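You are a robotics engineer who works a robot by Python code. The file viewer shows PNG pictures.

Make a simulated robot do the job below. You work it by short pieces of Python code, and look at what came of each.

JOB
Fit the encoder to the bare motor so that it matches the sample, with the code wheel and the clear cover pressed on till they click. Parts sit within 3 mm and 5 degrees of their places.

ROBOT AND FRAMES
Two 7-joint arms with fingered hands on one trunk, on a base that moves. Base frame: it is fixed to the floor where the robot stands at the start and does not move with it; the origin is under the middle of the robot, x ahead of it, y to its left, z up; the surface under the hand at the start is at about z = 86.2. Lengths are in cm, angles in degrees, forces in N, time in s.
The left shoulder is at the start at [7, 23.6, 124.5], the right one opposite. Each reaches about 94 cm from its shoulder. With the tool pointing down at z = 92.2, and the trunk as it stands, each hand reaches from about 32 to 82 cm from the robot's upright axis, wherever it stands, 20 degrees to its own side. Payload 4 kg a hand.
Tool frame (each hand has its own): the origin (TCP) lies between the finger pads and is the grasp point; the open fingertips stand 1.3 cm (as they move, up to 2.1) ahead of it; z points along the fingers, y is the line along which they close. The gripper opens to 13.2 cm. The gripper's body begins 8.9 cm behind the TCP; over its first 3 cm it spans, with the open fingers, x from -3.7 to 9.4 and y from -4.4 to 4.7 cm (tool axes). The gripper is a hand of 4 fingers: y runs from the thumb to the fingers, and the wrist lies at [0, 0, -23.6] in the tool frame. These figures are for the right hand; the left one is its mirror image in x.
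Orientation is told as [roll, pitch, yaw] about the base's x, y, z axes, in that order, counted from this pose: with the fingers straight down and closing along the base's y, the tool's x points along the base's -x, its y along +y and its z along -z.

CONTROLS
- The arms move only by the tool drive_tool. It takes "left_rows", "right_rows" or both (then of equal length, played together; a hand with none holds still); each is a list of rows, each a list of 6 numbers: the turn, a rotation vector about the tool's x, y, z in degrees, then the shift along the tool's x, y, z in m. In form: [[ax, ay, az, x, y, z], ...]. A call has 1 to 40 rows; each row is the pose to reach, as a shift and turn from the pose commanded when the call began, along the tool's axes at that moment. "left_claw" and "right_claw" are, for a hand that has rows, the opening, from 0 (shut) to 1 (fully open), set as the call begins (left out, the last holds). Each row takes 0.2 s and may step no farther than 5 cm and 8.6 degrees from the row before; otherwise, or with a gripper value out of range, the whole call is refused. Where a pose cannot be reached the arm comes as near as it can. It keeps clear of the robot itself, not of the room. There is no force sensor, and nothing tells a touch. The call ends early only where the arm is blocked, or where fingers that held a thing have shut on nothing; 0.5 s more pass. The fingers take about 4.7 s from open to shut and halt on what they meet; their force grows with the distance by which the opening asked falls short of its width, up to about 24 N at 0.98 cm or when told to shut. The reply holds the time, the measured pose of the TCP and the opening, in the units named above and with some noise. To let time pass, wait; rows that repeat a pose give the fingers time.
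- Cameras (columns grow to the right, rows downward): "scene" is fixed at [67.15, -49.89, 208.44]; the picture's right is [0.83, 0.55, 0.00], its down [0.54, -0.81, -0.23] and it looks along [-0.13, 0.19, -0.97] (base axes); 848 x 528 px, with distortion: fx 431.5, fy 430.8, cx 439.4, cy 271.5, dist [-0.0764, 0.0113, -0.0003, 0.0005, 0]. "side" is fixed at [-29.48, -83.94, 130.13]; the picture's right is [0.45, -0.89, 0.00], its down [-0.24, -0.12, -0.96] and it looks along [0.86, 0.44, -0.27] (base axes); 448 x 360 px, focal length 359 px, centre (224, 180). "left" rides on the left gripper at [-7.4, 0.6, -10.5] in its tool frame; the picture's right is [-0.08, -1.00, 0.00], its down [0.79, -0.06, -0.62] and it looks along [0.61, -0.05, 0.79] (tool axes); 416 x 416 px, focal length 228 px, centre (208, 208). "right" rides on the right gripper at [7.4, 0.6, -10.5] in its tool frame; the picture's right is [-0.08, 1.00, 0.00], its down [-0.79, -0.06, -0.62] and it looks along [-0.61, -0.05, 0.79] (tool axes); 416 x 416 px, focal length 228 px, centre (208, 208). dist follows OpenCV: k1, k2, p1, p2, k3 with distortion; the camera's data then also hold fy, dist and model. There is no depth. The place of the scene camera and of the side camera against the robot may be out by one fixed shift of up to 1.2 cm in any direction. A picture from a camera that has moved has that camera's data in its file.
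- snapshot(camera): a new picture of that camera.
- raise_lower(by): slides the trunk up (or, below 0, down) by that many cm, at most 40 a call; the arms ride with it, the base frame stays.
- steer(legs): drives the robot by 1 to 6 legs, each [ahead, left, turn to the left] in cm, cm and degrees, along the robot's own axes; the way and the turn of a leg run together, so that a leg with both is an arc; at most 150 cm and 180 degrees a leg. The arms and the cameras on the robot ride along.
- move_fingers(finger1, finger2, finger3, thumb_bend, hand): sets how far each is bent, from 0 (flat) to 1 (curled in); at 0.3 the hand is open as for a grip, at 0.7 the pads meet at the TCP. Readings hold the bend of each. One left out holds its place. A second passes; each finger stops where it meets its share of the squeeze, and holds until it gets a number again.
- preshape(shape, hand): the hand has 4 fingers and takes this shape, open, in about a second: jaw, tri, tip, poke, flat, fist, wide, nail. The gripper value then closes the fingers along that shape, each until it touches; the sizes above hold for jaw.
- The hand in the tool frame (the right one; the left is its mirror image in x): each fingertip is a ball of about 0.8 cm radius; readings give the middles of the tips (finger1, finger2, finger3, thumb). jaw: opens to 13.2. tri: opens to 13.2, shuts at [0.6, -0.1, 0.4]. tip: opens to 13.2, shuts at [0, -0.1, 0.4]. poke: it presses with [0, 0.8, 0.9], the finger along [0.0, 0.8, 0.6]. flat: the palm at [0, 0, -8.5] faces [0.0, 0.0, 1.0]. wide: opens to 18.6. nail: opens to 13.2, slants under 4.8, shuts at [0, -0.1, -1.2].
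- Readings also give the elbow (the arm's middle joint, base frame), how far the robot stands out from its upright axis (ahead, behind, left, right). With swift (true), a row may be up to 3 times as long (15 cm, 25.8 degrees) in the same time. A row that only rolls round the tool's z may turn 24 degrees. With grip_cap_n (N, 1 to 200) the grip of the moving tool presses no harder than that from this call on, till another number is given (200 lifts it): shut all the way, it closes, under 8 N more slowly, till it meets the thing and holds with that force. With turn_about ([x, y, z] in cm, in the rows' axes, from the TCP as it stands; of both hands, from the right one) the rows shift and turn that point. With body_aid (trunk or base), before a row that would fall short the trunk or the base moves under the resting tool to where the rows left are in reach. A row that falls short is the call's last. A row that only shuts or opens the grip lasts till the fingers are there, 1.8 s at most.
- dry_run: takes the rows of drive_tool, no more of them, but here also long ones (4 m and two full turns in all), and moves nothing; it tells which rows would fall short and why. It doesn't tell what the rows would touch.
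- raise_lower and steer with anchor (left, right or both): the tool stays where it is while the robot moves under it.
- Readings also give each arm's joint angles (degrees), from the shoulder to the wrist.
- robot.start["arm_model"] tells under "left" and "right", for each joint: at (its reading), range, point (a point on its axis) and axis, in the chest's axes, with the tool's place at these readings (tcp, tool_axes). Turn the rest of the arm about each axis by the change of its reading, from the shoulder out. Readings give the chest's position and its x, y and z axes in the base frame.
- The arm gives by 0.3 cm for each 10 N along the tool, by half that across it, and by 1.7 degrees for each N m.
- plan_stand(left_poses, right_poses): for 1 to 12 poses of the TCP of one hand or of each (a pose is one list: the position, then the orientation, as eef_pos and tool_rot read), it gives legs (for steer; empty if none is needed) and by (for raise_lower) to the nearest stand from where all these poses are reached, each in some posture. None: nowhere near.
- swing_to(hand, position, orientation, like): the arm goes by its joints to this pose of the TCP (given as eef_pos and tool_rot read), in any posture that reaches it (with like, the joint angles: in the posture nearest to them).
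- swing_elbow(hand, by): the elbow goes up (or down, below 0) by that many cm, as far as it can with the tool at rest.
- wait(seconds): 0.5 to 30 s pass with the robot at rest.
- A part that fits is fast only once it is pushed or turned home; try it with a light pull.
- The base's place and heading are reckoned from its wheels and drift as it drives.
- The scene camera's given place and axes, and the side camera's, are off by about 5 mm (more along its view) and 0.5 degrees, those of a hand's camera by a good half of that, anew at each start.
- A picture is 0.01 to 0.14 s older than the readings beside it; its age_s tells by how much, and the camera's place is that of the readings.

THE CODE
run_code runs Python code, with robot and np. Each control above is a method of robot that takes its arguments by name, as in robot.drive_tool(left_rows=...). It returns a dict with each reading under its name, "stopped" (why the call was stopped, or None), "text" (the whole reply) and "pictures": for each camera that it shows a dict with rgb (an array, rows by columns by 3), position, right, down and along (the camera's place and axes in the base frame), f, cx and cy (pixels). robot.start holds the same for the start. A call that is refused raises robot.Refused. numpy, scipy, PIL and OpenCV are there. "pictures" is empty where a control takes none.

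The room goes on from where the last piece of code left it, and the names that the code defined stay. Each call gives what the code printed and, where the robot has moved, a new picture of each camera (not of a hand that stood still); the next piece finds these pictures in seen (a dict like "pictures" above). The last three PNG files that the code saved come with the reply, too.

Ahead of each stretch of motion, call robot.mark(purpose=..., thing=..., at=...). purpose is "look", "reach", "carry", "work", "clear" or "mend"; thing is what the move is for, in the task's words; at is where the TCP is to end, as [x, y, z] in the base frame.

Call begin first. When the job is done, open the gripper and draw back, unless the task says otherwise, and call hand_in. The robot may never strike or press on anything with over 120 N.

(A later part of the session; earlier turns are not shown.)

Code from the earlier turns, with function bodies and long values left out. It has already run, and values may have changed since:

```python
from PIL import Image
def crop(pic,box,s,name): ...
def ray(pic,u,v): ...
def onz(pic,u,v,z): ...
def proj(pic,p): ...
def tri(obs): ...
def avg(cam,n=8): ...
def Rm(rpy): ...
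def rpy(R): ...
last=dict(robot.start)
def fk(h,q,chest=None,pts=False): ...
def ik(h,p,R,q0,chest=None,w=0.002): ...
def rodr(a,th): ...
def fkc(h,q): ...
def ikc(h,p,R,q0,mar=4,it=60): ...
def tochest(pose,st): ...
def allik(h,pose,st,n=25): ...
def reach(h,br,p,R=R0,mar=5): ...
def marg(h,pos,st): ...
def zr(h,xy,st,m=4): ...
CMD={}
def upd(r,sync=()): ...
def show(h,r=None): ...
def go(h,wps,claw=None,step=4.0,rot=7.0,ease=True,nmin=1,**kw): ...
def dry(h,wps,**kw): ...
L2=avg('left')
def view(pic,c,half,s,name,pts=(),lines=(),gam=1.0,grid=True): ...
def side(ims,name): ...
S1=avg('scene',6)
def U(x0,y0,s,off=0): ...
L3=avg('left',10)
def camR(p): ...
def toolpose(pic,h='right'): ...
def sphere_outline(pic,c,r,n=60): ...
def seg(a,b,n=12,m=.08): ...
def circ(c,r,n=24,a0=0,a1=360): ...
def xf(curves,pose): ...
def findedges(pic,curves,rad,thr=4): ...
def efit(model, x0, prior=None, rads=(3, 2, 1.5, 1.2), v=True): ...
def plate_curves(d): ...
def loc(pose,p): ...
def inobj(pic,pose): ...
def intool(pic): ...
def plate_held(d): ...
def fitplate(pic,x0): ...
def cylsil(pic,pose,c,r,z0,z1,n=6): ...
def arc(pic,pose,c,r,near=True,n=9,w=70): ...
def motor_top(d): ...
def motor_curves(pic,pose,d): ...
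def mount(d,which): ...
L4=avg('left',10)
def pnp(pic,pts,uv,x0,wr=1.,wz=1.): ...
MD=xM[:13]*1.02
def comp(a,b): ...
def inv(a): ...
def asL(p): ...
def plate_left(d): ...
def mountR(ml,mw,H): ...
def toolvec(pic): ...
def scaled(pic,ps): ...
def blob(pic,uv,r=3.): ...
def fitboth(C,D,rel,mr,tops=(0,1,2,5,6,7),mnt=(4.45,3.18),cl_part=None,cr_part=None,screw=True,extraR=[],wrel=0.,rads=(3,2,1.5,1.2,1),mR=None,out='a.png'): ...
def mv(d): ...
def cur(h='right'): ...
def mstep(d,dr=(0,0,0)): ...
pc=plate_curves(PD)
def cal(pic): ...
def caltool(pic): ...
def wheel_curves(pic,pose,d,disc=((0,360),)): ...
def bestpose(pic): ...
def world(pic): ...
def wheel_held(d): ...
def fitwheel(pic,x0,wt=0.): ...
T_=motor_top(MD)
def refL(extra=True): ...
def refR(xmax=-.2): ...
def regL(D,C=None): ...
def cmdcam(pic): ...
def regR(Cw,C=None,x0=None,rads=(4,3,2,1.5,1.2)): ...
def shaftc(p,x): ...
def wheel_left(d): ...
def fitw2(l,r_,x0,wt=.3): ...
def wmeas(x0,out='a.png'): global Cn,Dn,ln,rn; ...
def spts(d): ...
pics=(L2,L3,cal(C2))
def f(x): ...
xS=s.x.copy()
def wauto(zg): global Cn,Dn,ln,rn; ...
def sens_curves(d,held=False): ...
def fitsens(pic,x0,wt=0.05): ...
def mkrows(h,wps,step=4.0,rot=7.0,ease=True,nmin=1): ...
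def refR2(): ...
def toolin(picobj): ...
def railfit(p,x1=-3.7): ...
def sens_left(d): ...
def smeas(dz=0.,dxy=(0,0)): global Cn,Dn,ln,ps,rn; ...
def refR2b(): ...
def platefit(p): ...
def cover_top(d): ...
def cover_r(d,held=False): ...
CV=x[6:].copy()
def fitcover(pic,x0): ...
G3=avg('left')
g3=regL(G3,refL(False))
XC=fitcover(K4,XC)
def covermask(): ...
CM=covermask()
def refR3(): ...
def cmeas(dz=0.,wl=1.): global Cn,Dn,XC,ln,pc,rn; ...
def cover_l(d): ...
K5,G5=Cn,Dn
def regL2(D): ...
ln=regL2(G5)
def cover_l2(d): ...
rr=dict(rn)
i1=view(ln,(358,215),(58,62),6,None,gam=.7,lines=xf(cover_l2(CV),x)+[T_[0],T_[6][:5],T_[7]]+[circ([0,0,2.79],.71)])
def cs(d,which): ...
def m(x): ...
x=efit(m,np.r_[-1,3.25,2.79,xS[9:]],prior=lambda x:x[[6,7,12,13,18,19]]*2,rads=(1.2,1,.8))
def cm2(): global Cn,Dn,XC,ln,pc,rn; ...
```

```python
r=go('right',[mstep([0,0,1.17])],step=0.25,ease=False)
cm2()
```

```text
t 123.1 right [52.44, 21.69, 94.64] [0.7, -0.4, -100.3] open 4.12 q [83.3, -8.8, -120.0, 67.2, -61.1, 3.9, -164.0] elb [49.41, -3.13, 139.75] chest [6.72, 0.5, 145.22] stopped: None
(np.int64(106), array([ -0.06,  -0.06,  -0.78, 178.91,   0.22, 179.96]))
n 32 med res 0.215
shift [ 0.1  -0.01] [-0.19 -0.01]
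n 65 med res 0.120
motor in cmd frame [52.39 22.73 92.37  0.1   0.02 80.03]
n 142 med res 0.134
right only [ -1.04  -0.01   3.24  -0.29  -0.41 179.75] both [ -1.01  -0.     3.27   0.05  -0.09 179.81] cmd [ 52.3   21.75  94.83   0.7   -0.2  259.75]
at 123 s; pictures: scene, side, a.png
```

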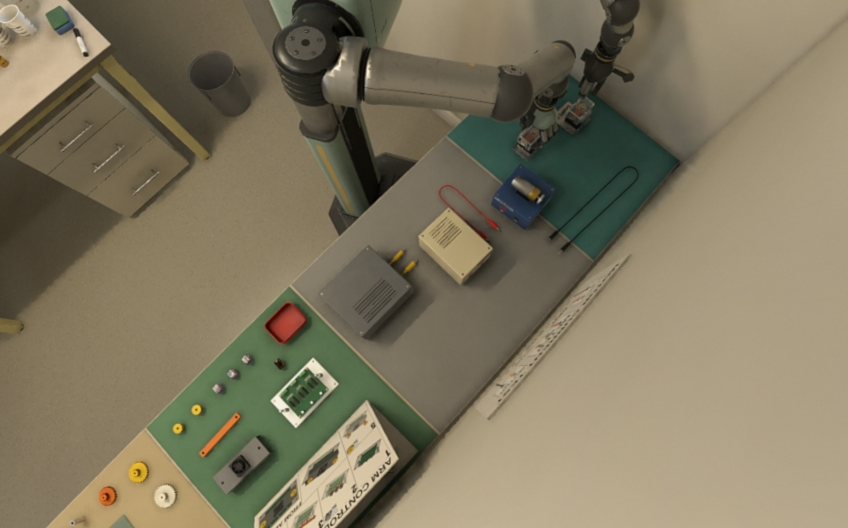

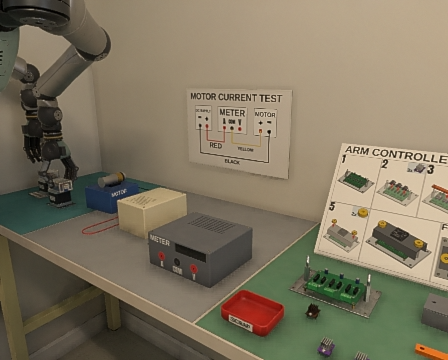

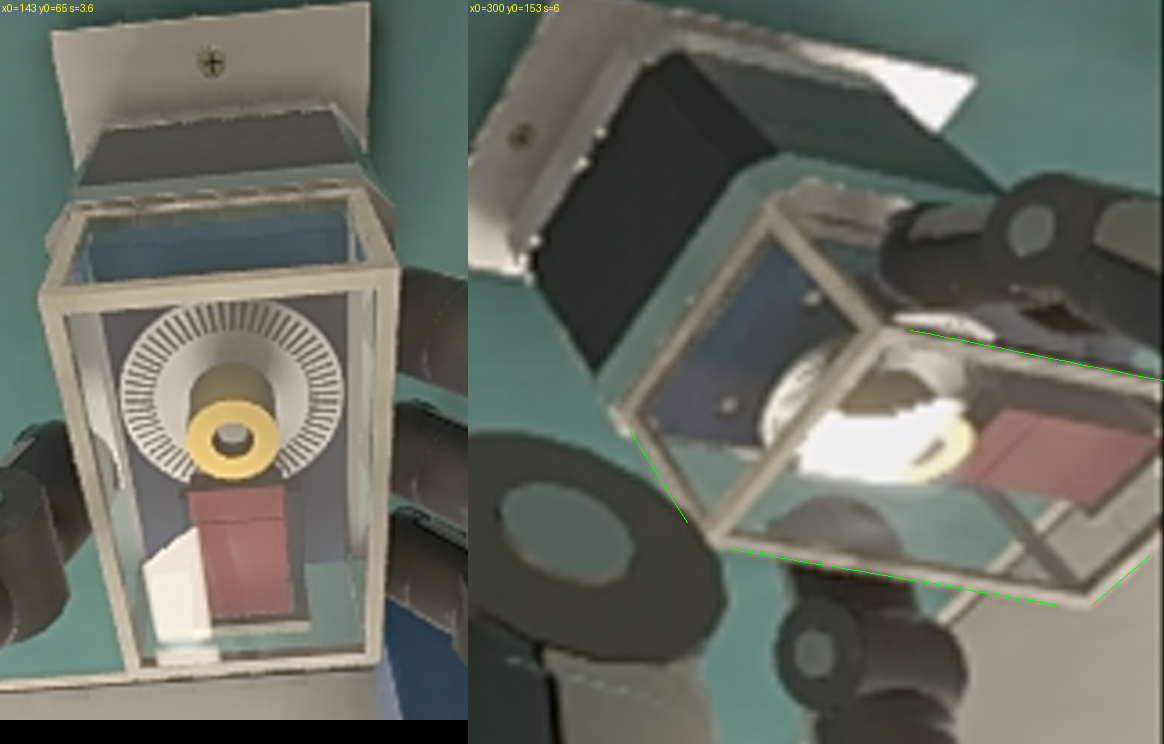

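```python
robot.mark(purpose='clear',thing='clear cover',at=[50.5,15,107])
r=go('right',[mstep([0,0,-.22])],nmin=2,ease=False)
c=cur()
r=go('right',[c],claw=0.6,ease=False)
rr_,wr=mkrows('right',[c+[0,0,3.5,0,0,0],[50.8,16,108,0,0,258]],step=2.5,nmin=9)
rl_,wl=mkrows('left',[[59.5,39,109,0,0,-2]],step=2.5,nmin=len(rr_))
r=upd(robot.drive_tool(right_rows=rr_,left_rows=rl_))
CMD['right']=(wr[:3].copy(),Rm(wr[3:]));CMD['left']=(wl[:3].copy(),Rm(wl[3:]));show('right');show('left')
Fz=avg('right');Gz=avg('left');Sz=avg('scene',6)
side([view(cal(Fz),[52.3,21.7,93],(45,45),7,None,gam=.8),view(Gz,[56.3,30,93],(110,65),3.6,None,gam=.8)],'a.png')
d=np.abs(Sz['f32']*S1['f32'].mean()/Sz['f32'].mean()-S1['f32']).max(2)
side([view(Sz,(480,260),(220,200),1.7,None),Image.fromarray(np.clip(d[60:460,260:700]*4,0,255).astype(np.uint8)).resize((748,680)).convert('RGB')],'b.png')
```

```text
t 123.7 right [52.44, 21.69, 94.61] [0.7, -0.2, -100.3] open 4.12 q [83.2, -8.9, -120.1, 67.0, -61.0, 3.9, -164.0] elb [49.3, -3.11, 139.37] chest [6.68, 0.46, 145.25] stopped: None
t 125.3 right [52.4, 21.82, 94.58] [0.5, -0.3, -100.2] open 7.78 q [83.2, -8.9, -120.0, 66.9, -61.0, 4.0, -164.1] elb [49.3, -3.11, 139.37] chest [6.67, 0.52, 145.24] stopped: None
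t 128.2 right [50.9, 16.11, 107.9] [0.1, -0.4, -102.2] open 7.77 q [99.8, 4.9, -112.6, 95.7, -67.7, 7.4, -150.8] elb [53.04, -10.62, 149.83] chest [6.69, 0.5, 144.94] stopped: None
t 128.2 left [59.15, 39.09, 109.02] [-0.1, -0.2, -1.7] open 1.06 q [105.0, 25.6, -126.6, 79.0, -62.4, 18.5, -144.7] elb [33.06, 46.24, 151.71] chest [6.69, 0.5, 144.94] stopped: None
at 128 s; pictures: scene, right, left, side, a.png, b.png
```

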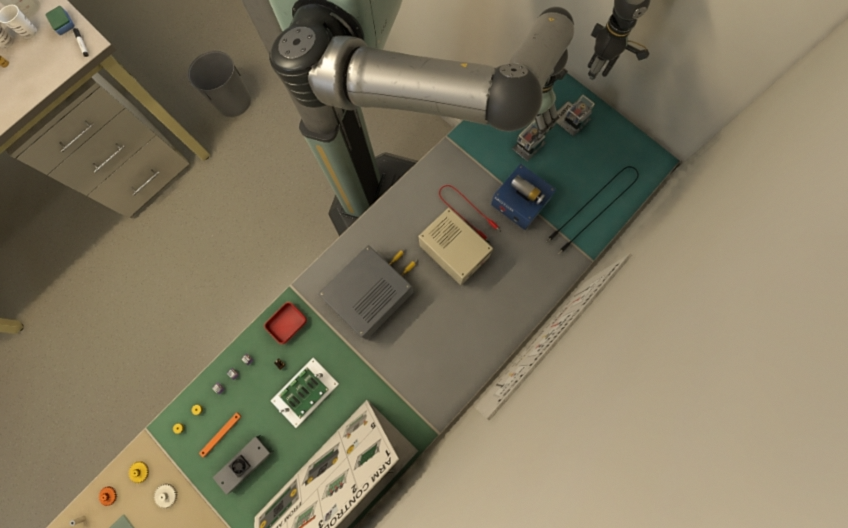

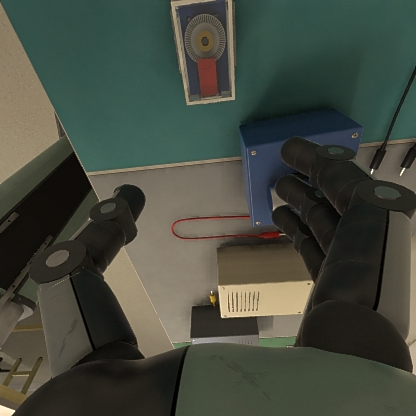

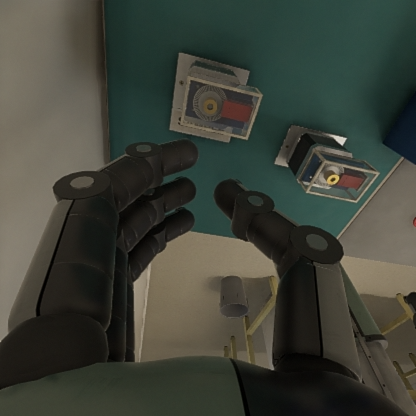

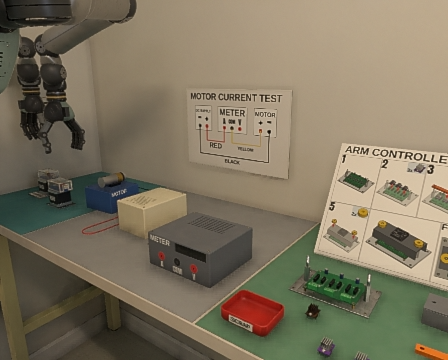

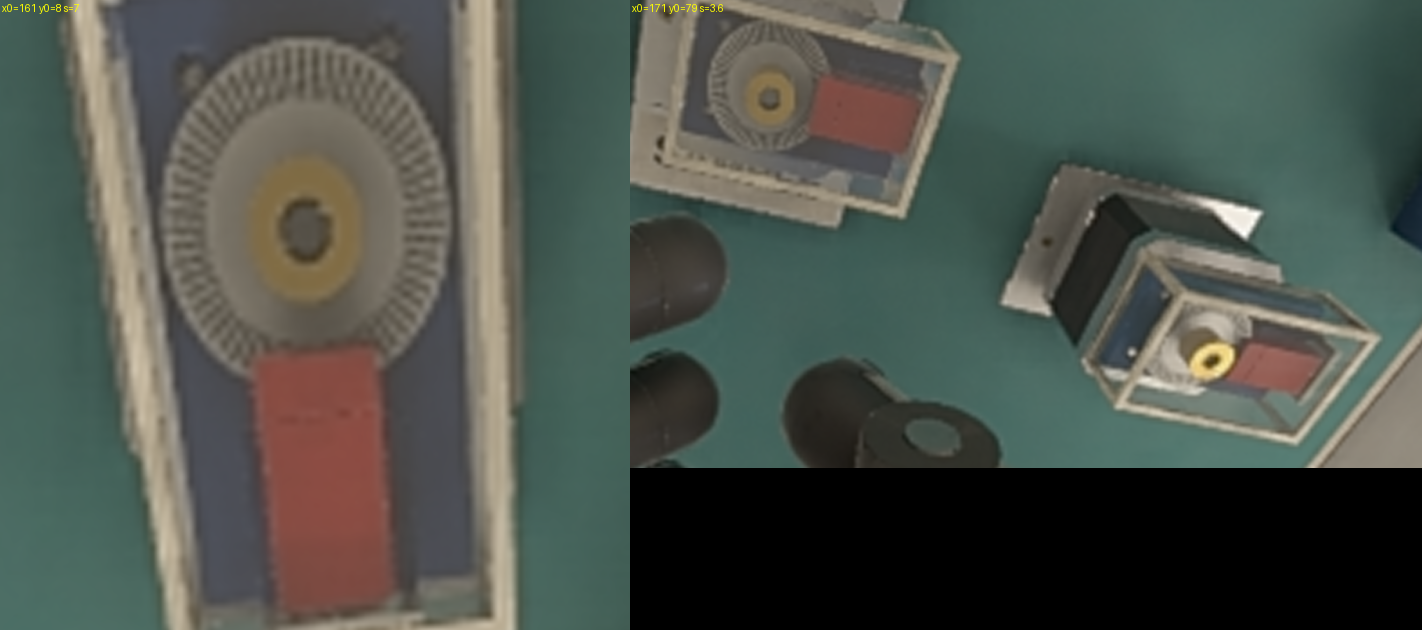

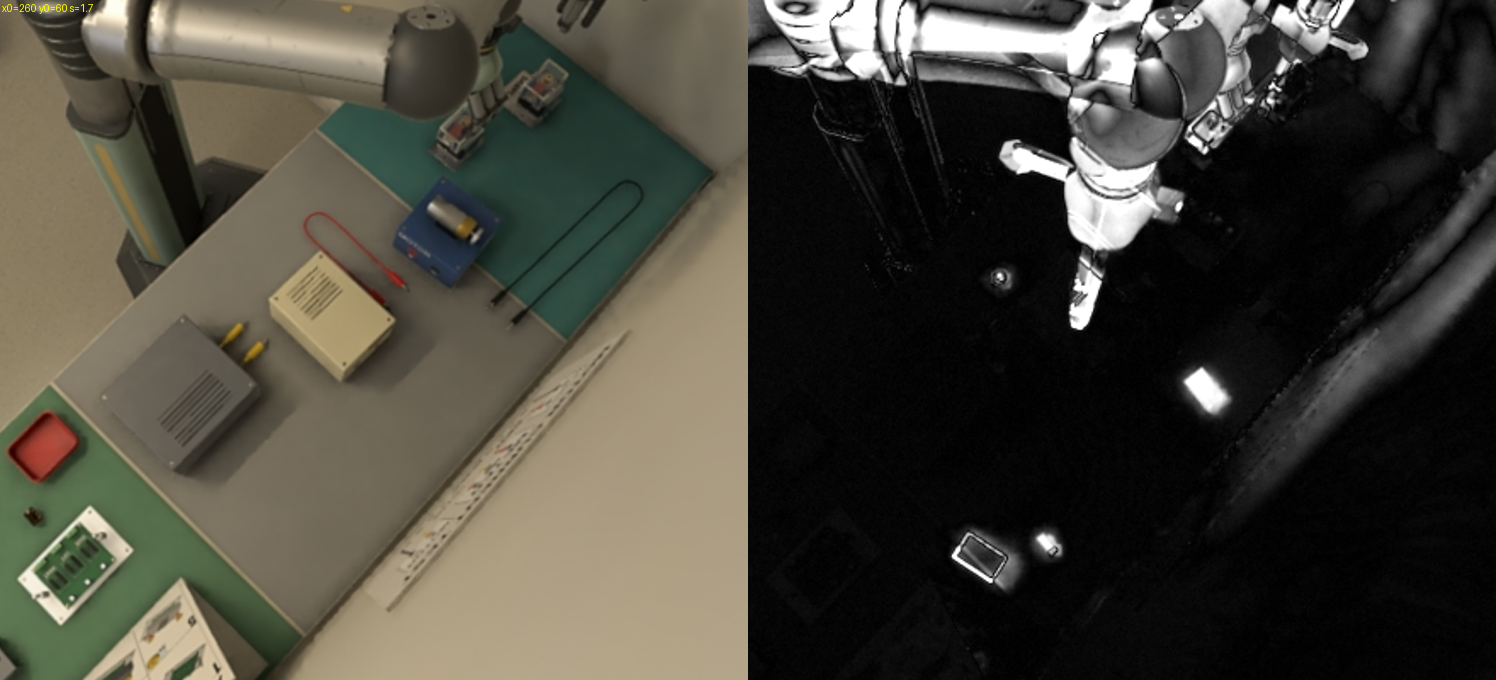

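```python
robot.mark(purpose='clear',thing='sample',at=[59.5,39,109])
r=go('left',[[59.5,39,109,0,0,-2]],claw=0.55,ease=False)
```

```text
t 129.8 left [59.14, 39.11, 109.0] [-0.1, -0.2, -1.7] open 7.17 q [105.0, 25.6, -126.6, 79.0, -62.4, 18.5, -144.7] elb [33.06, 46.24, 151.71] chest [6.69, 0.51, 144.94] stopped: None
at 130 s; pictures: scene, left, side
```

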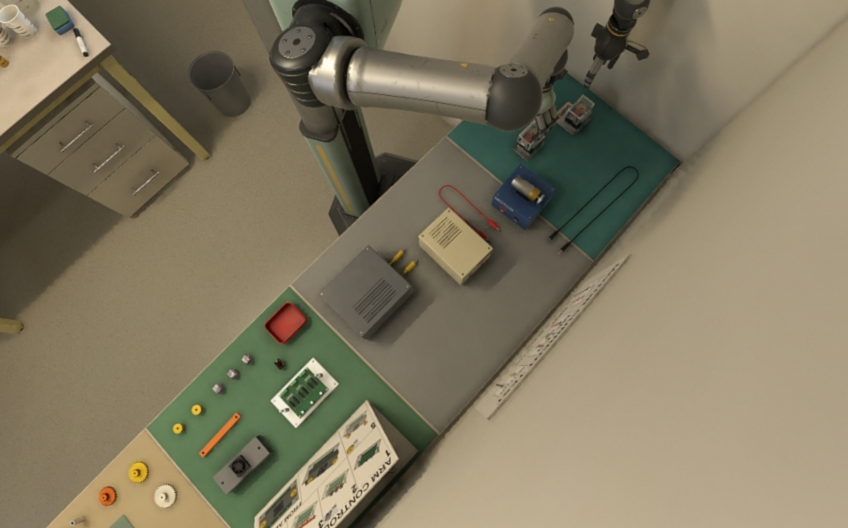

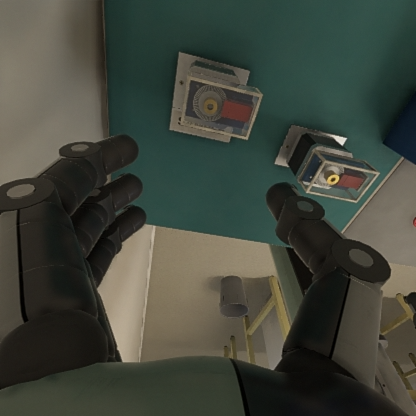

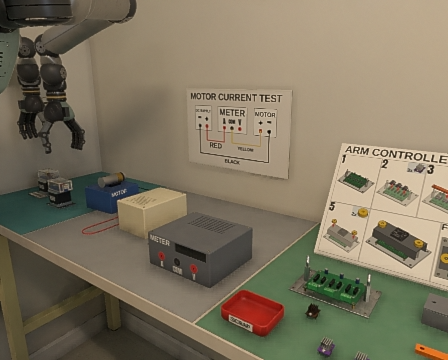

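Request:
hand_in()

```text
Handed in.
```

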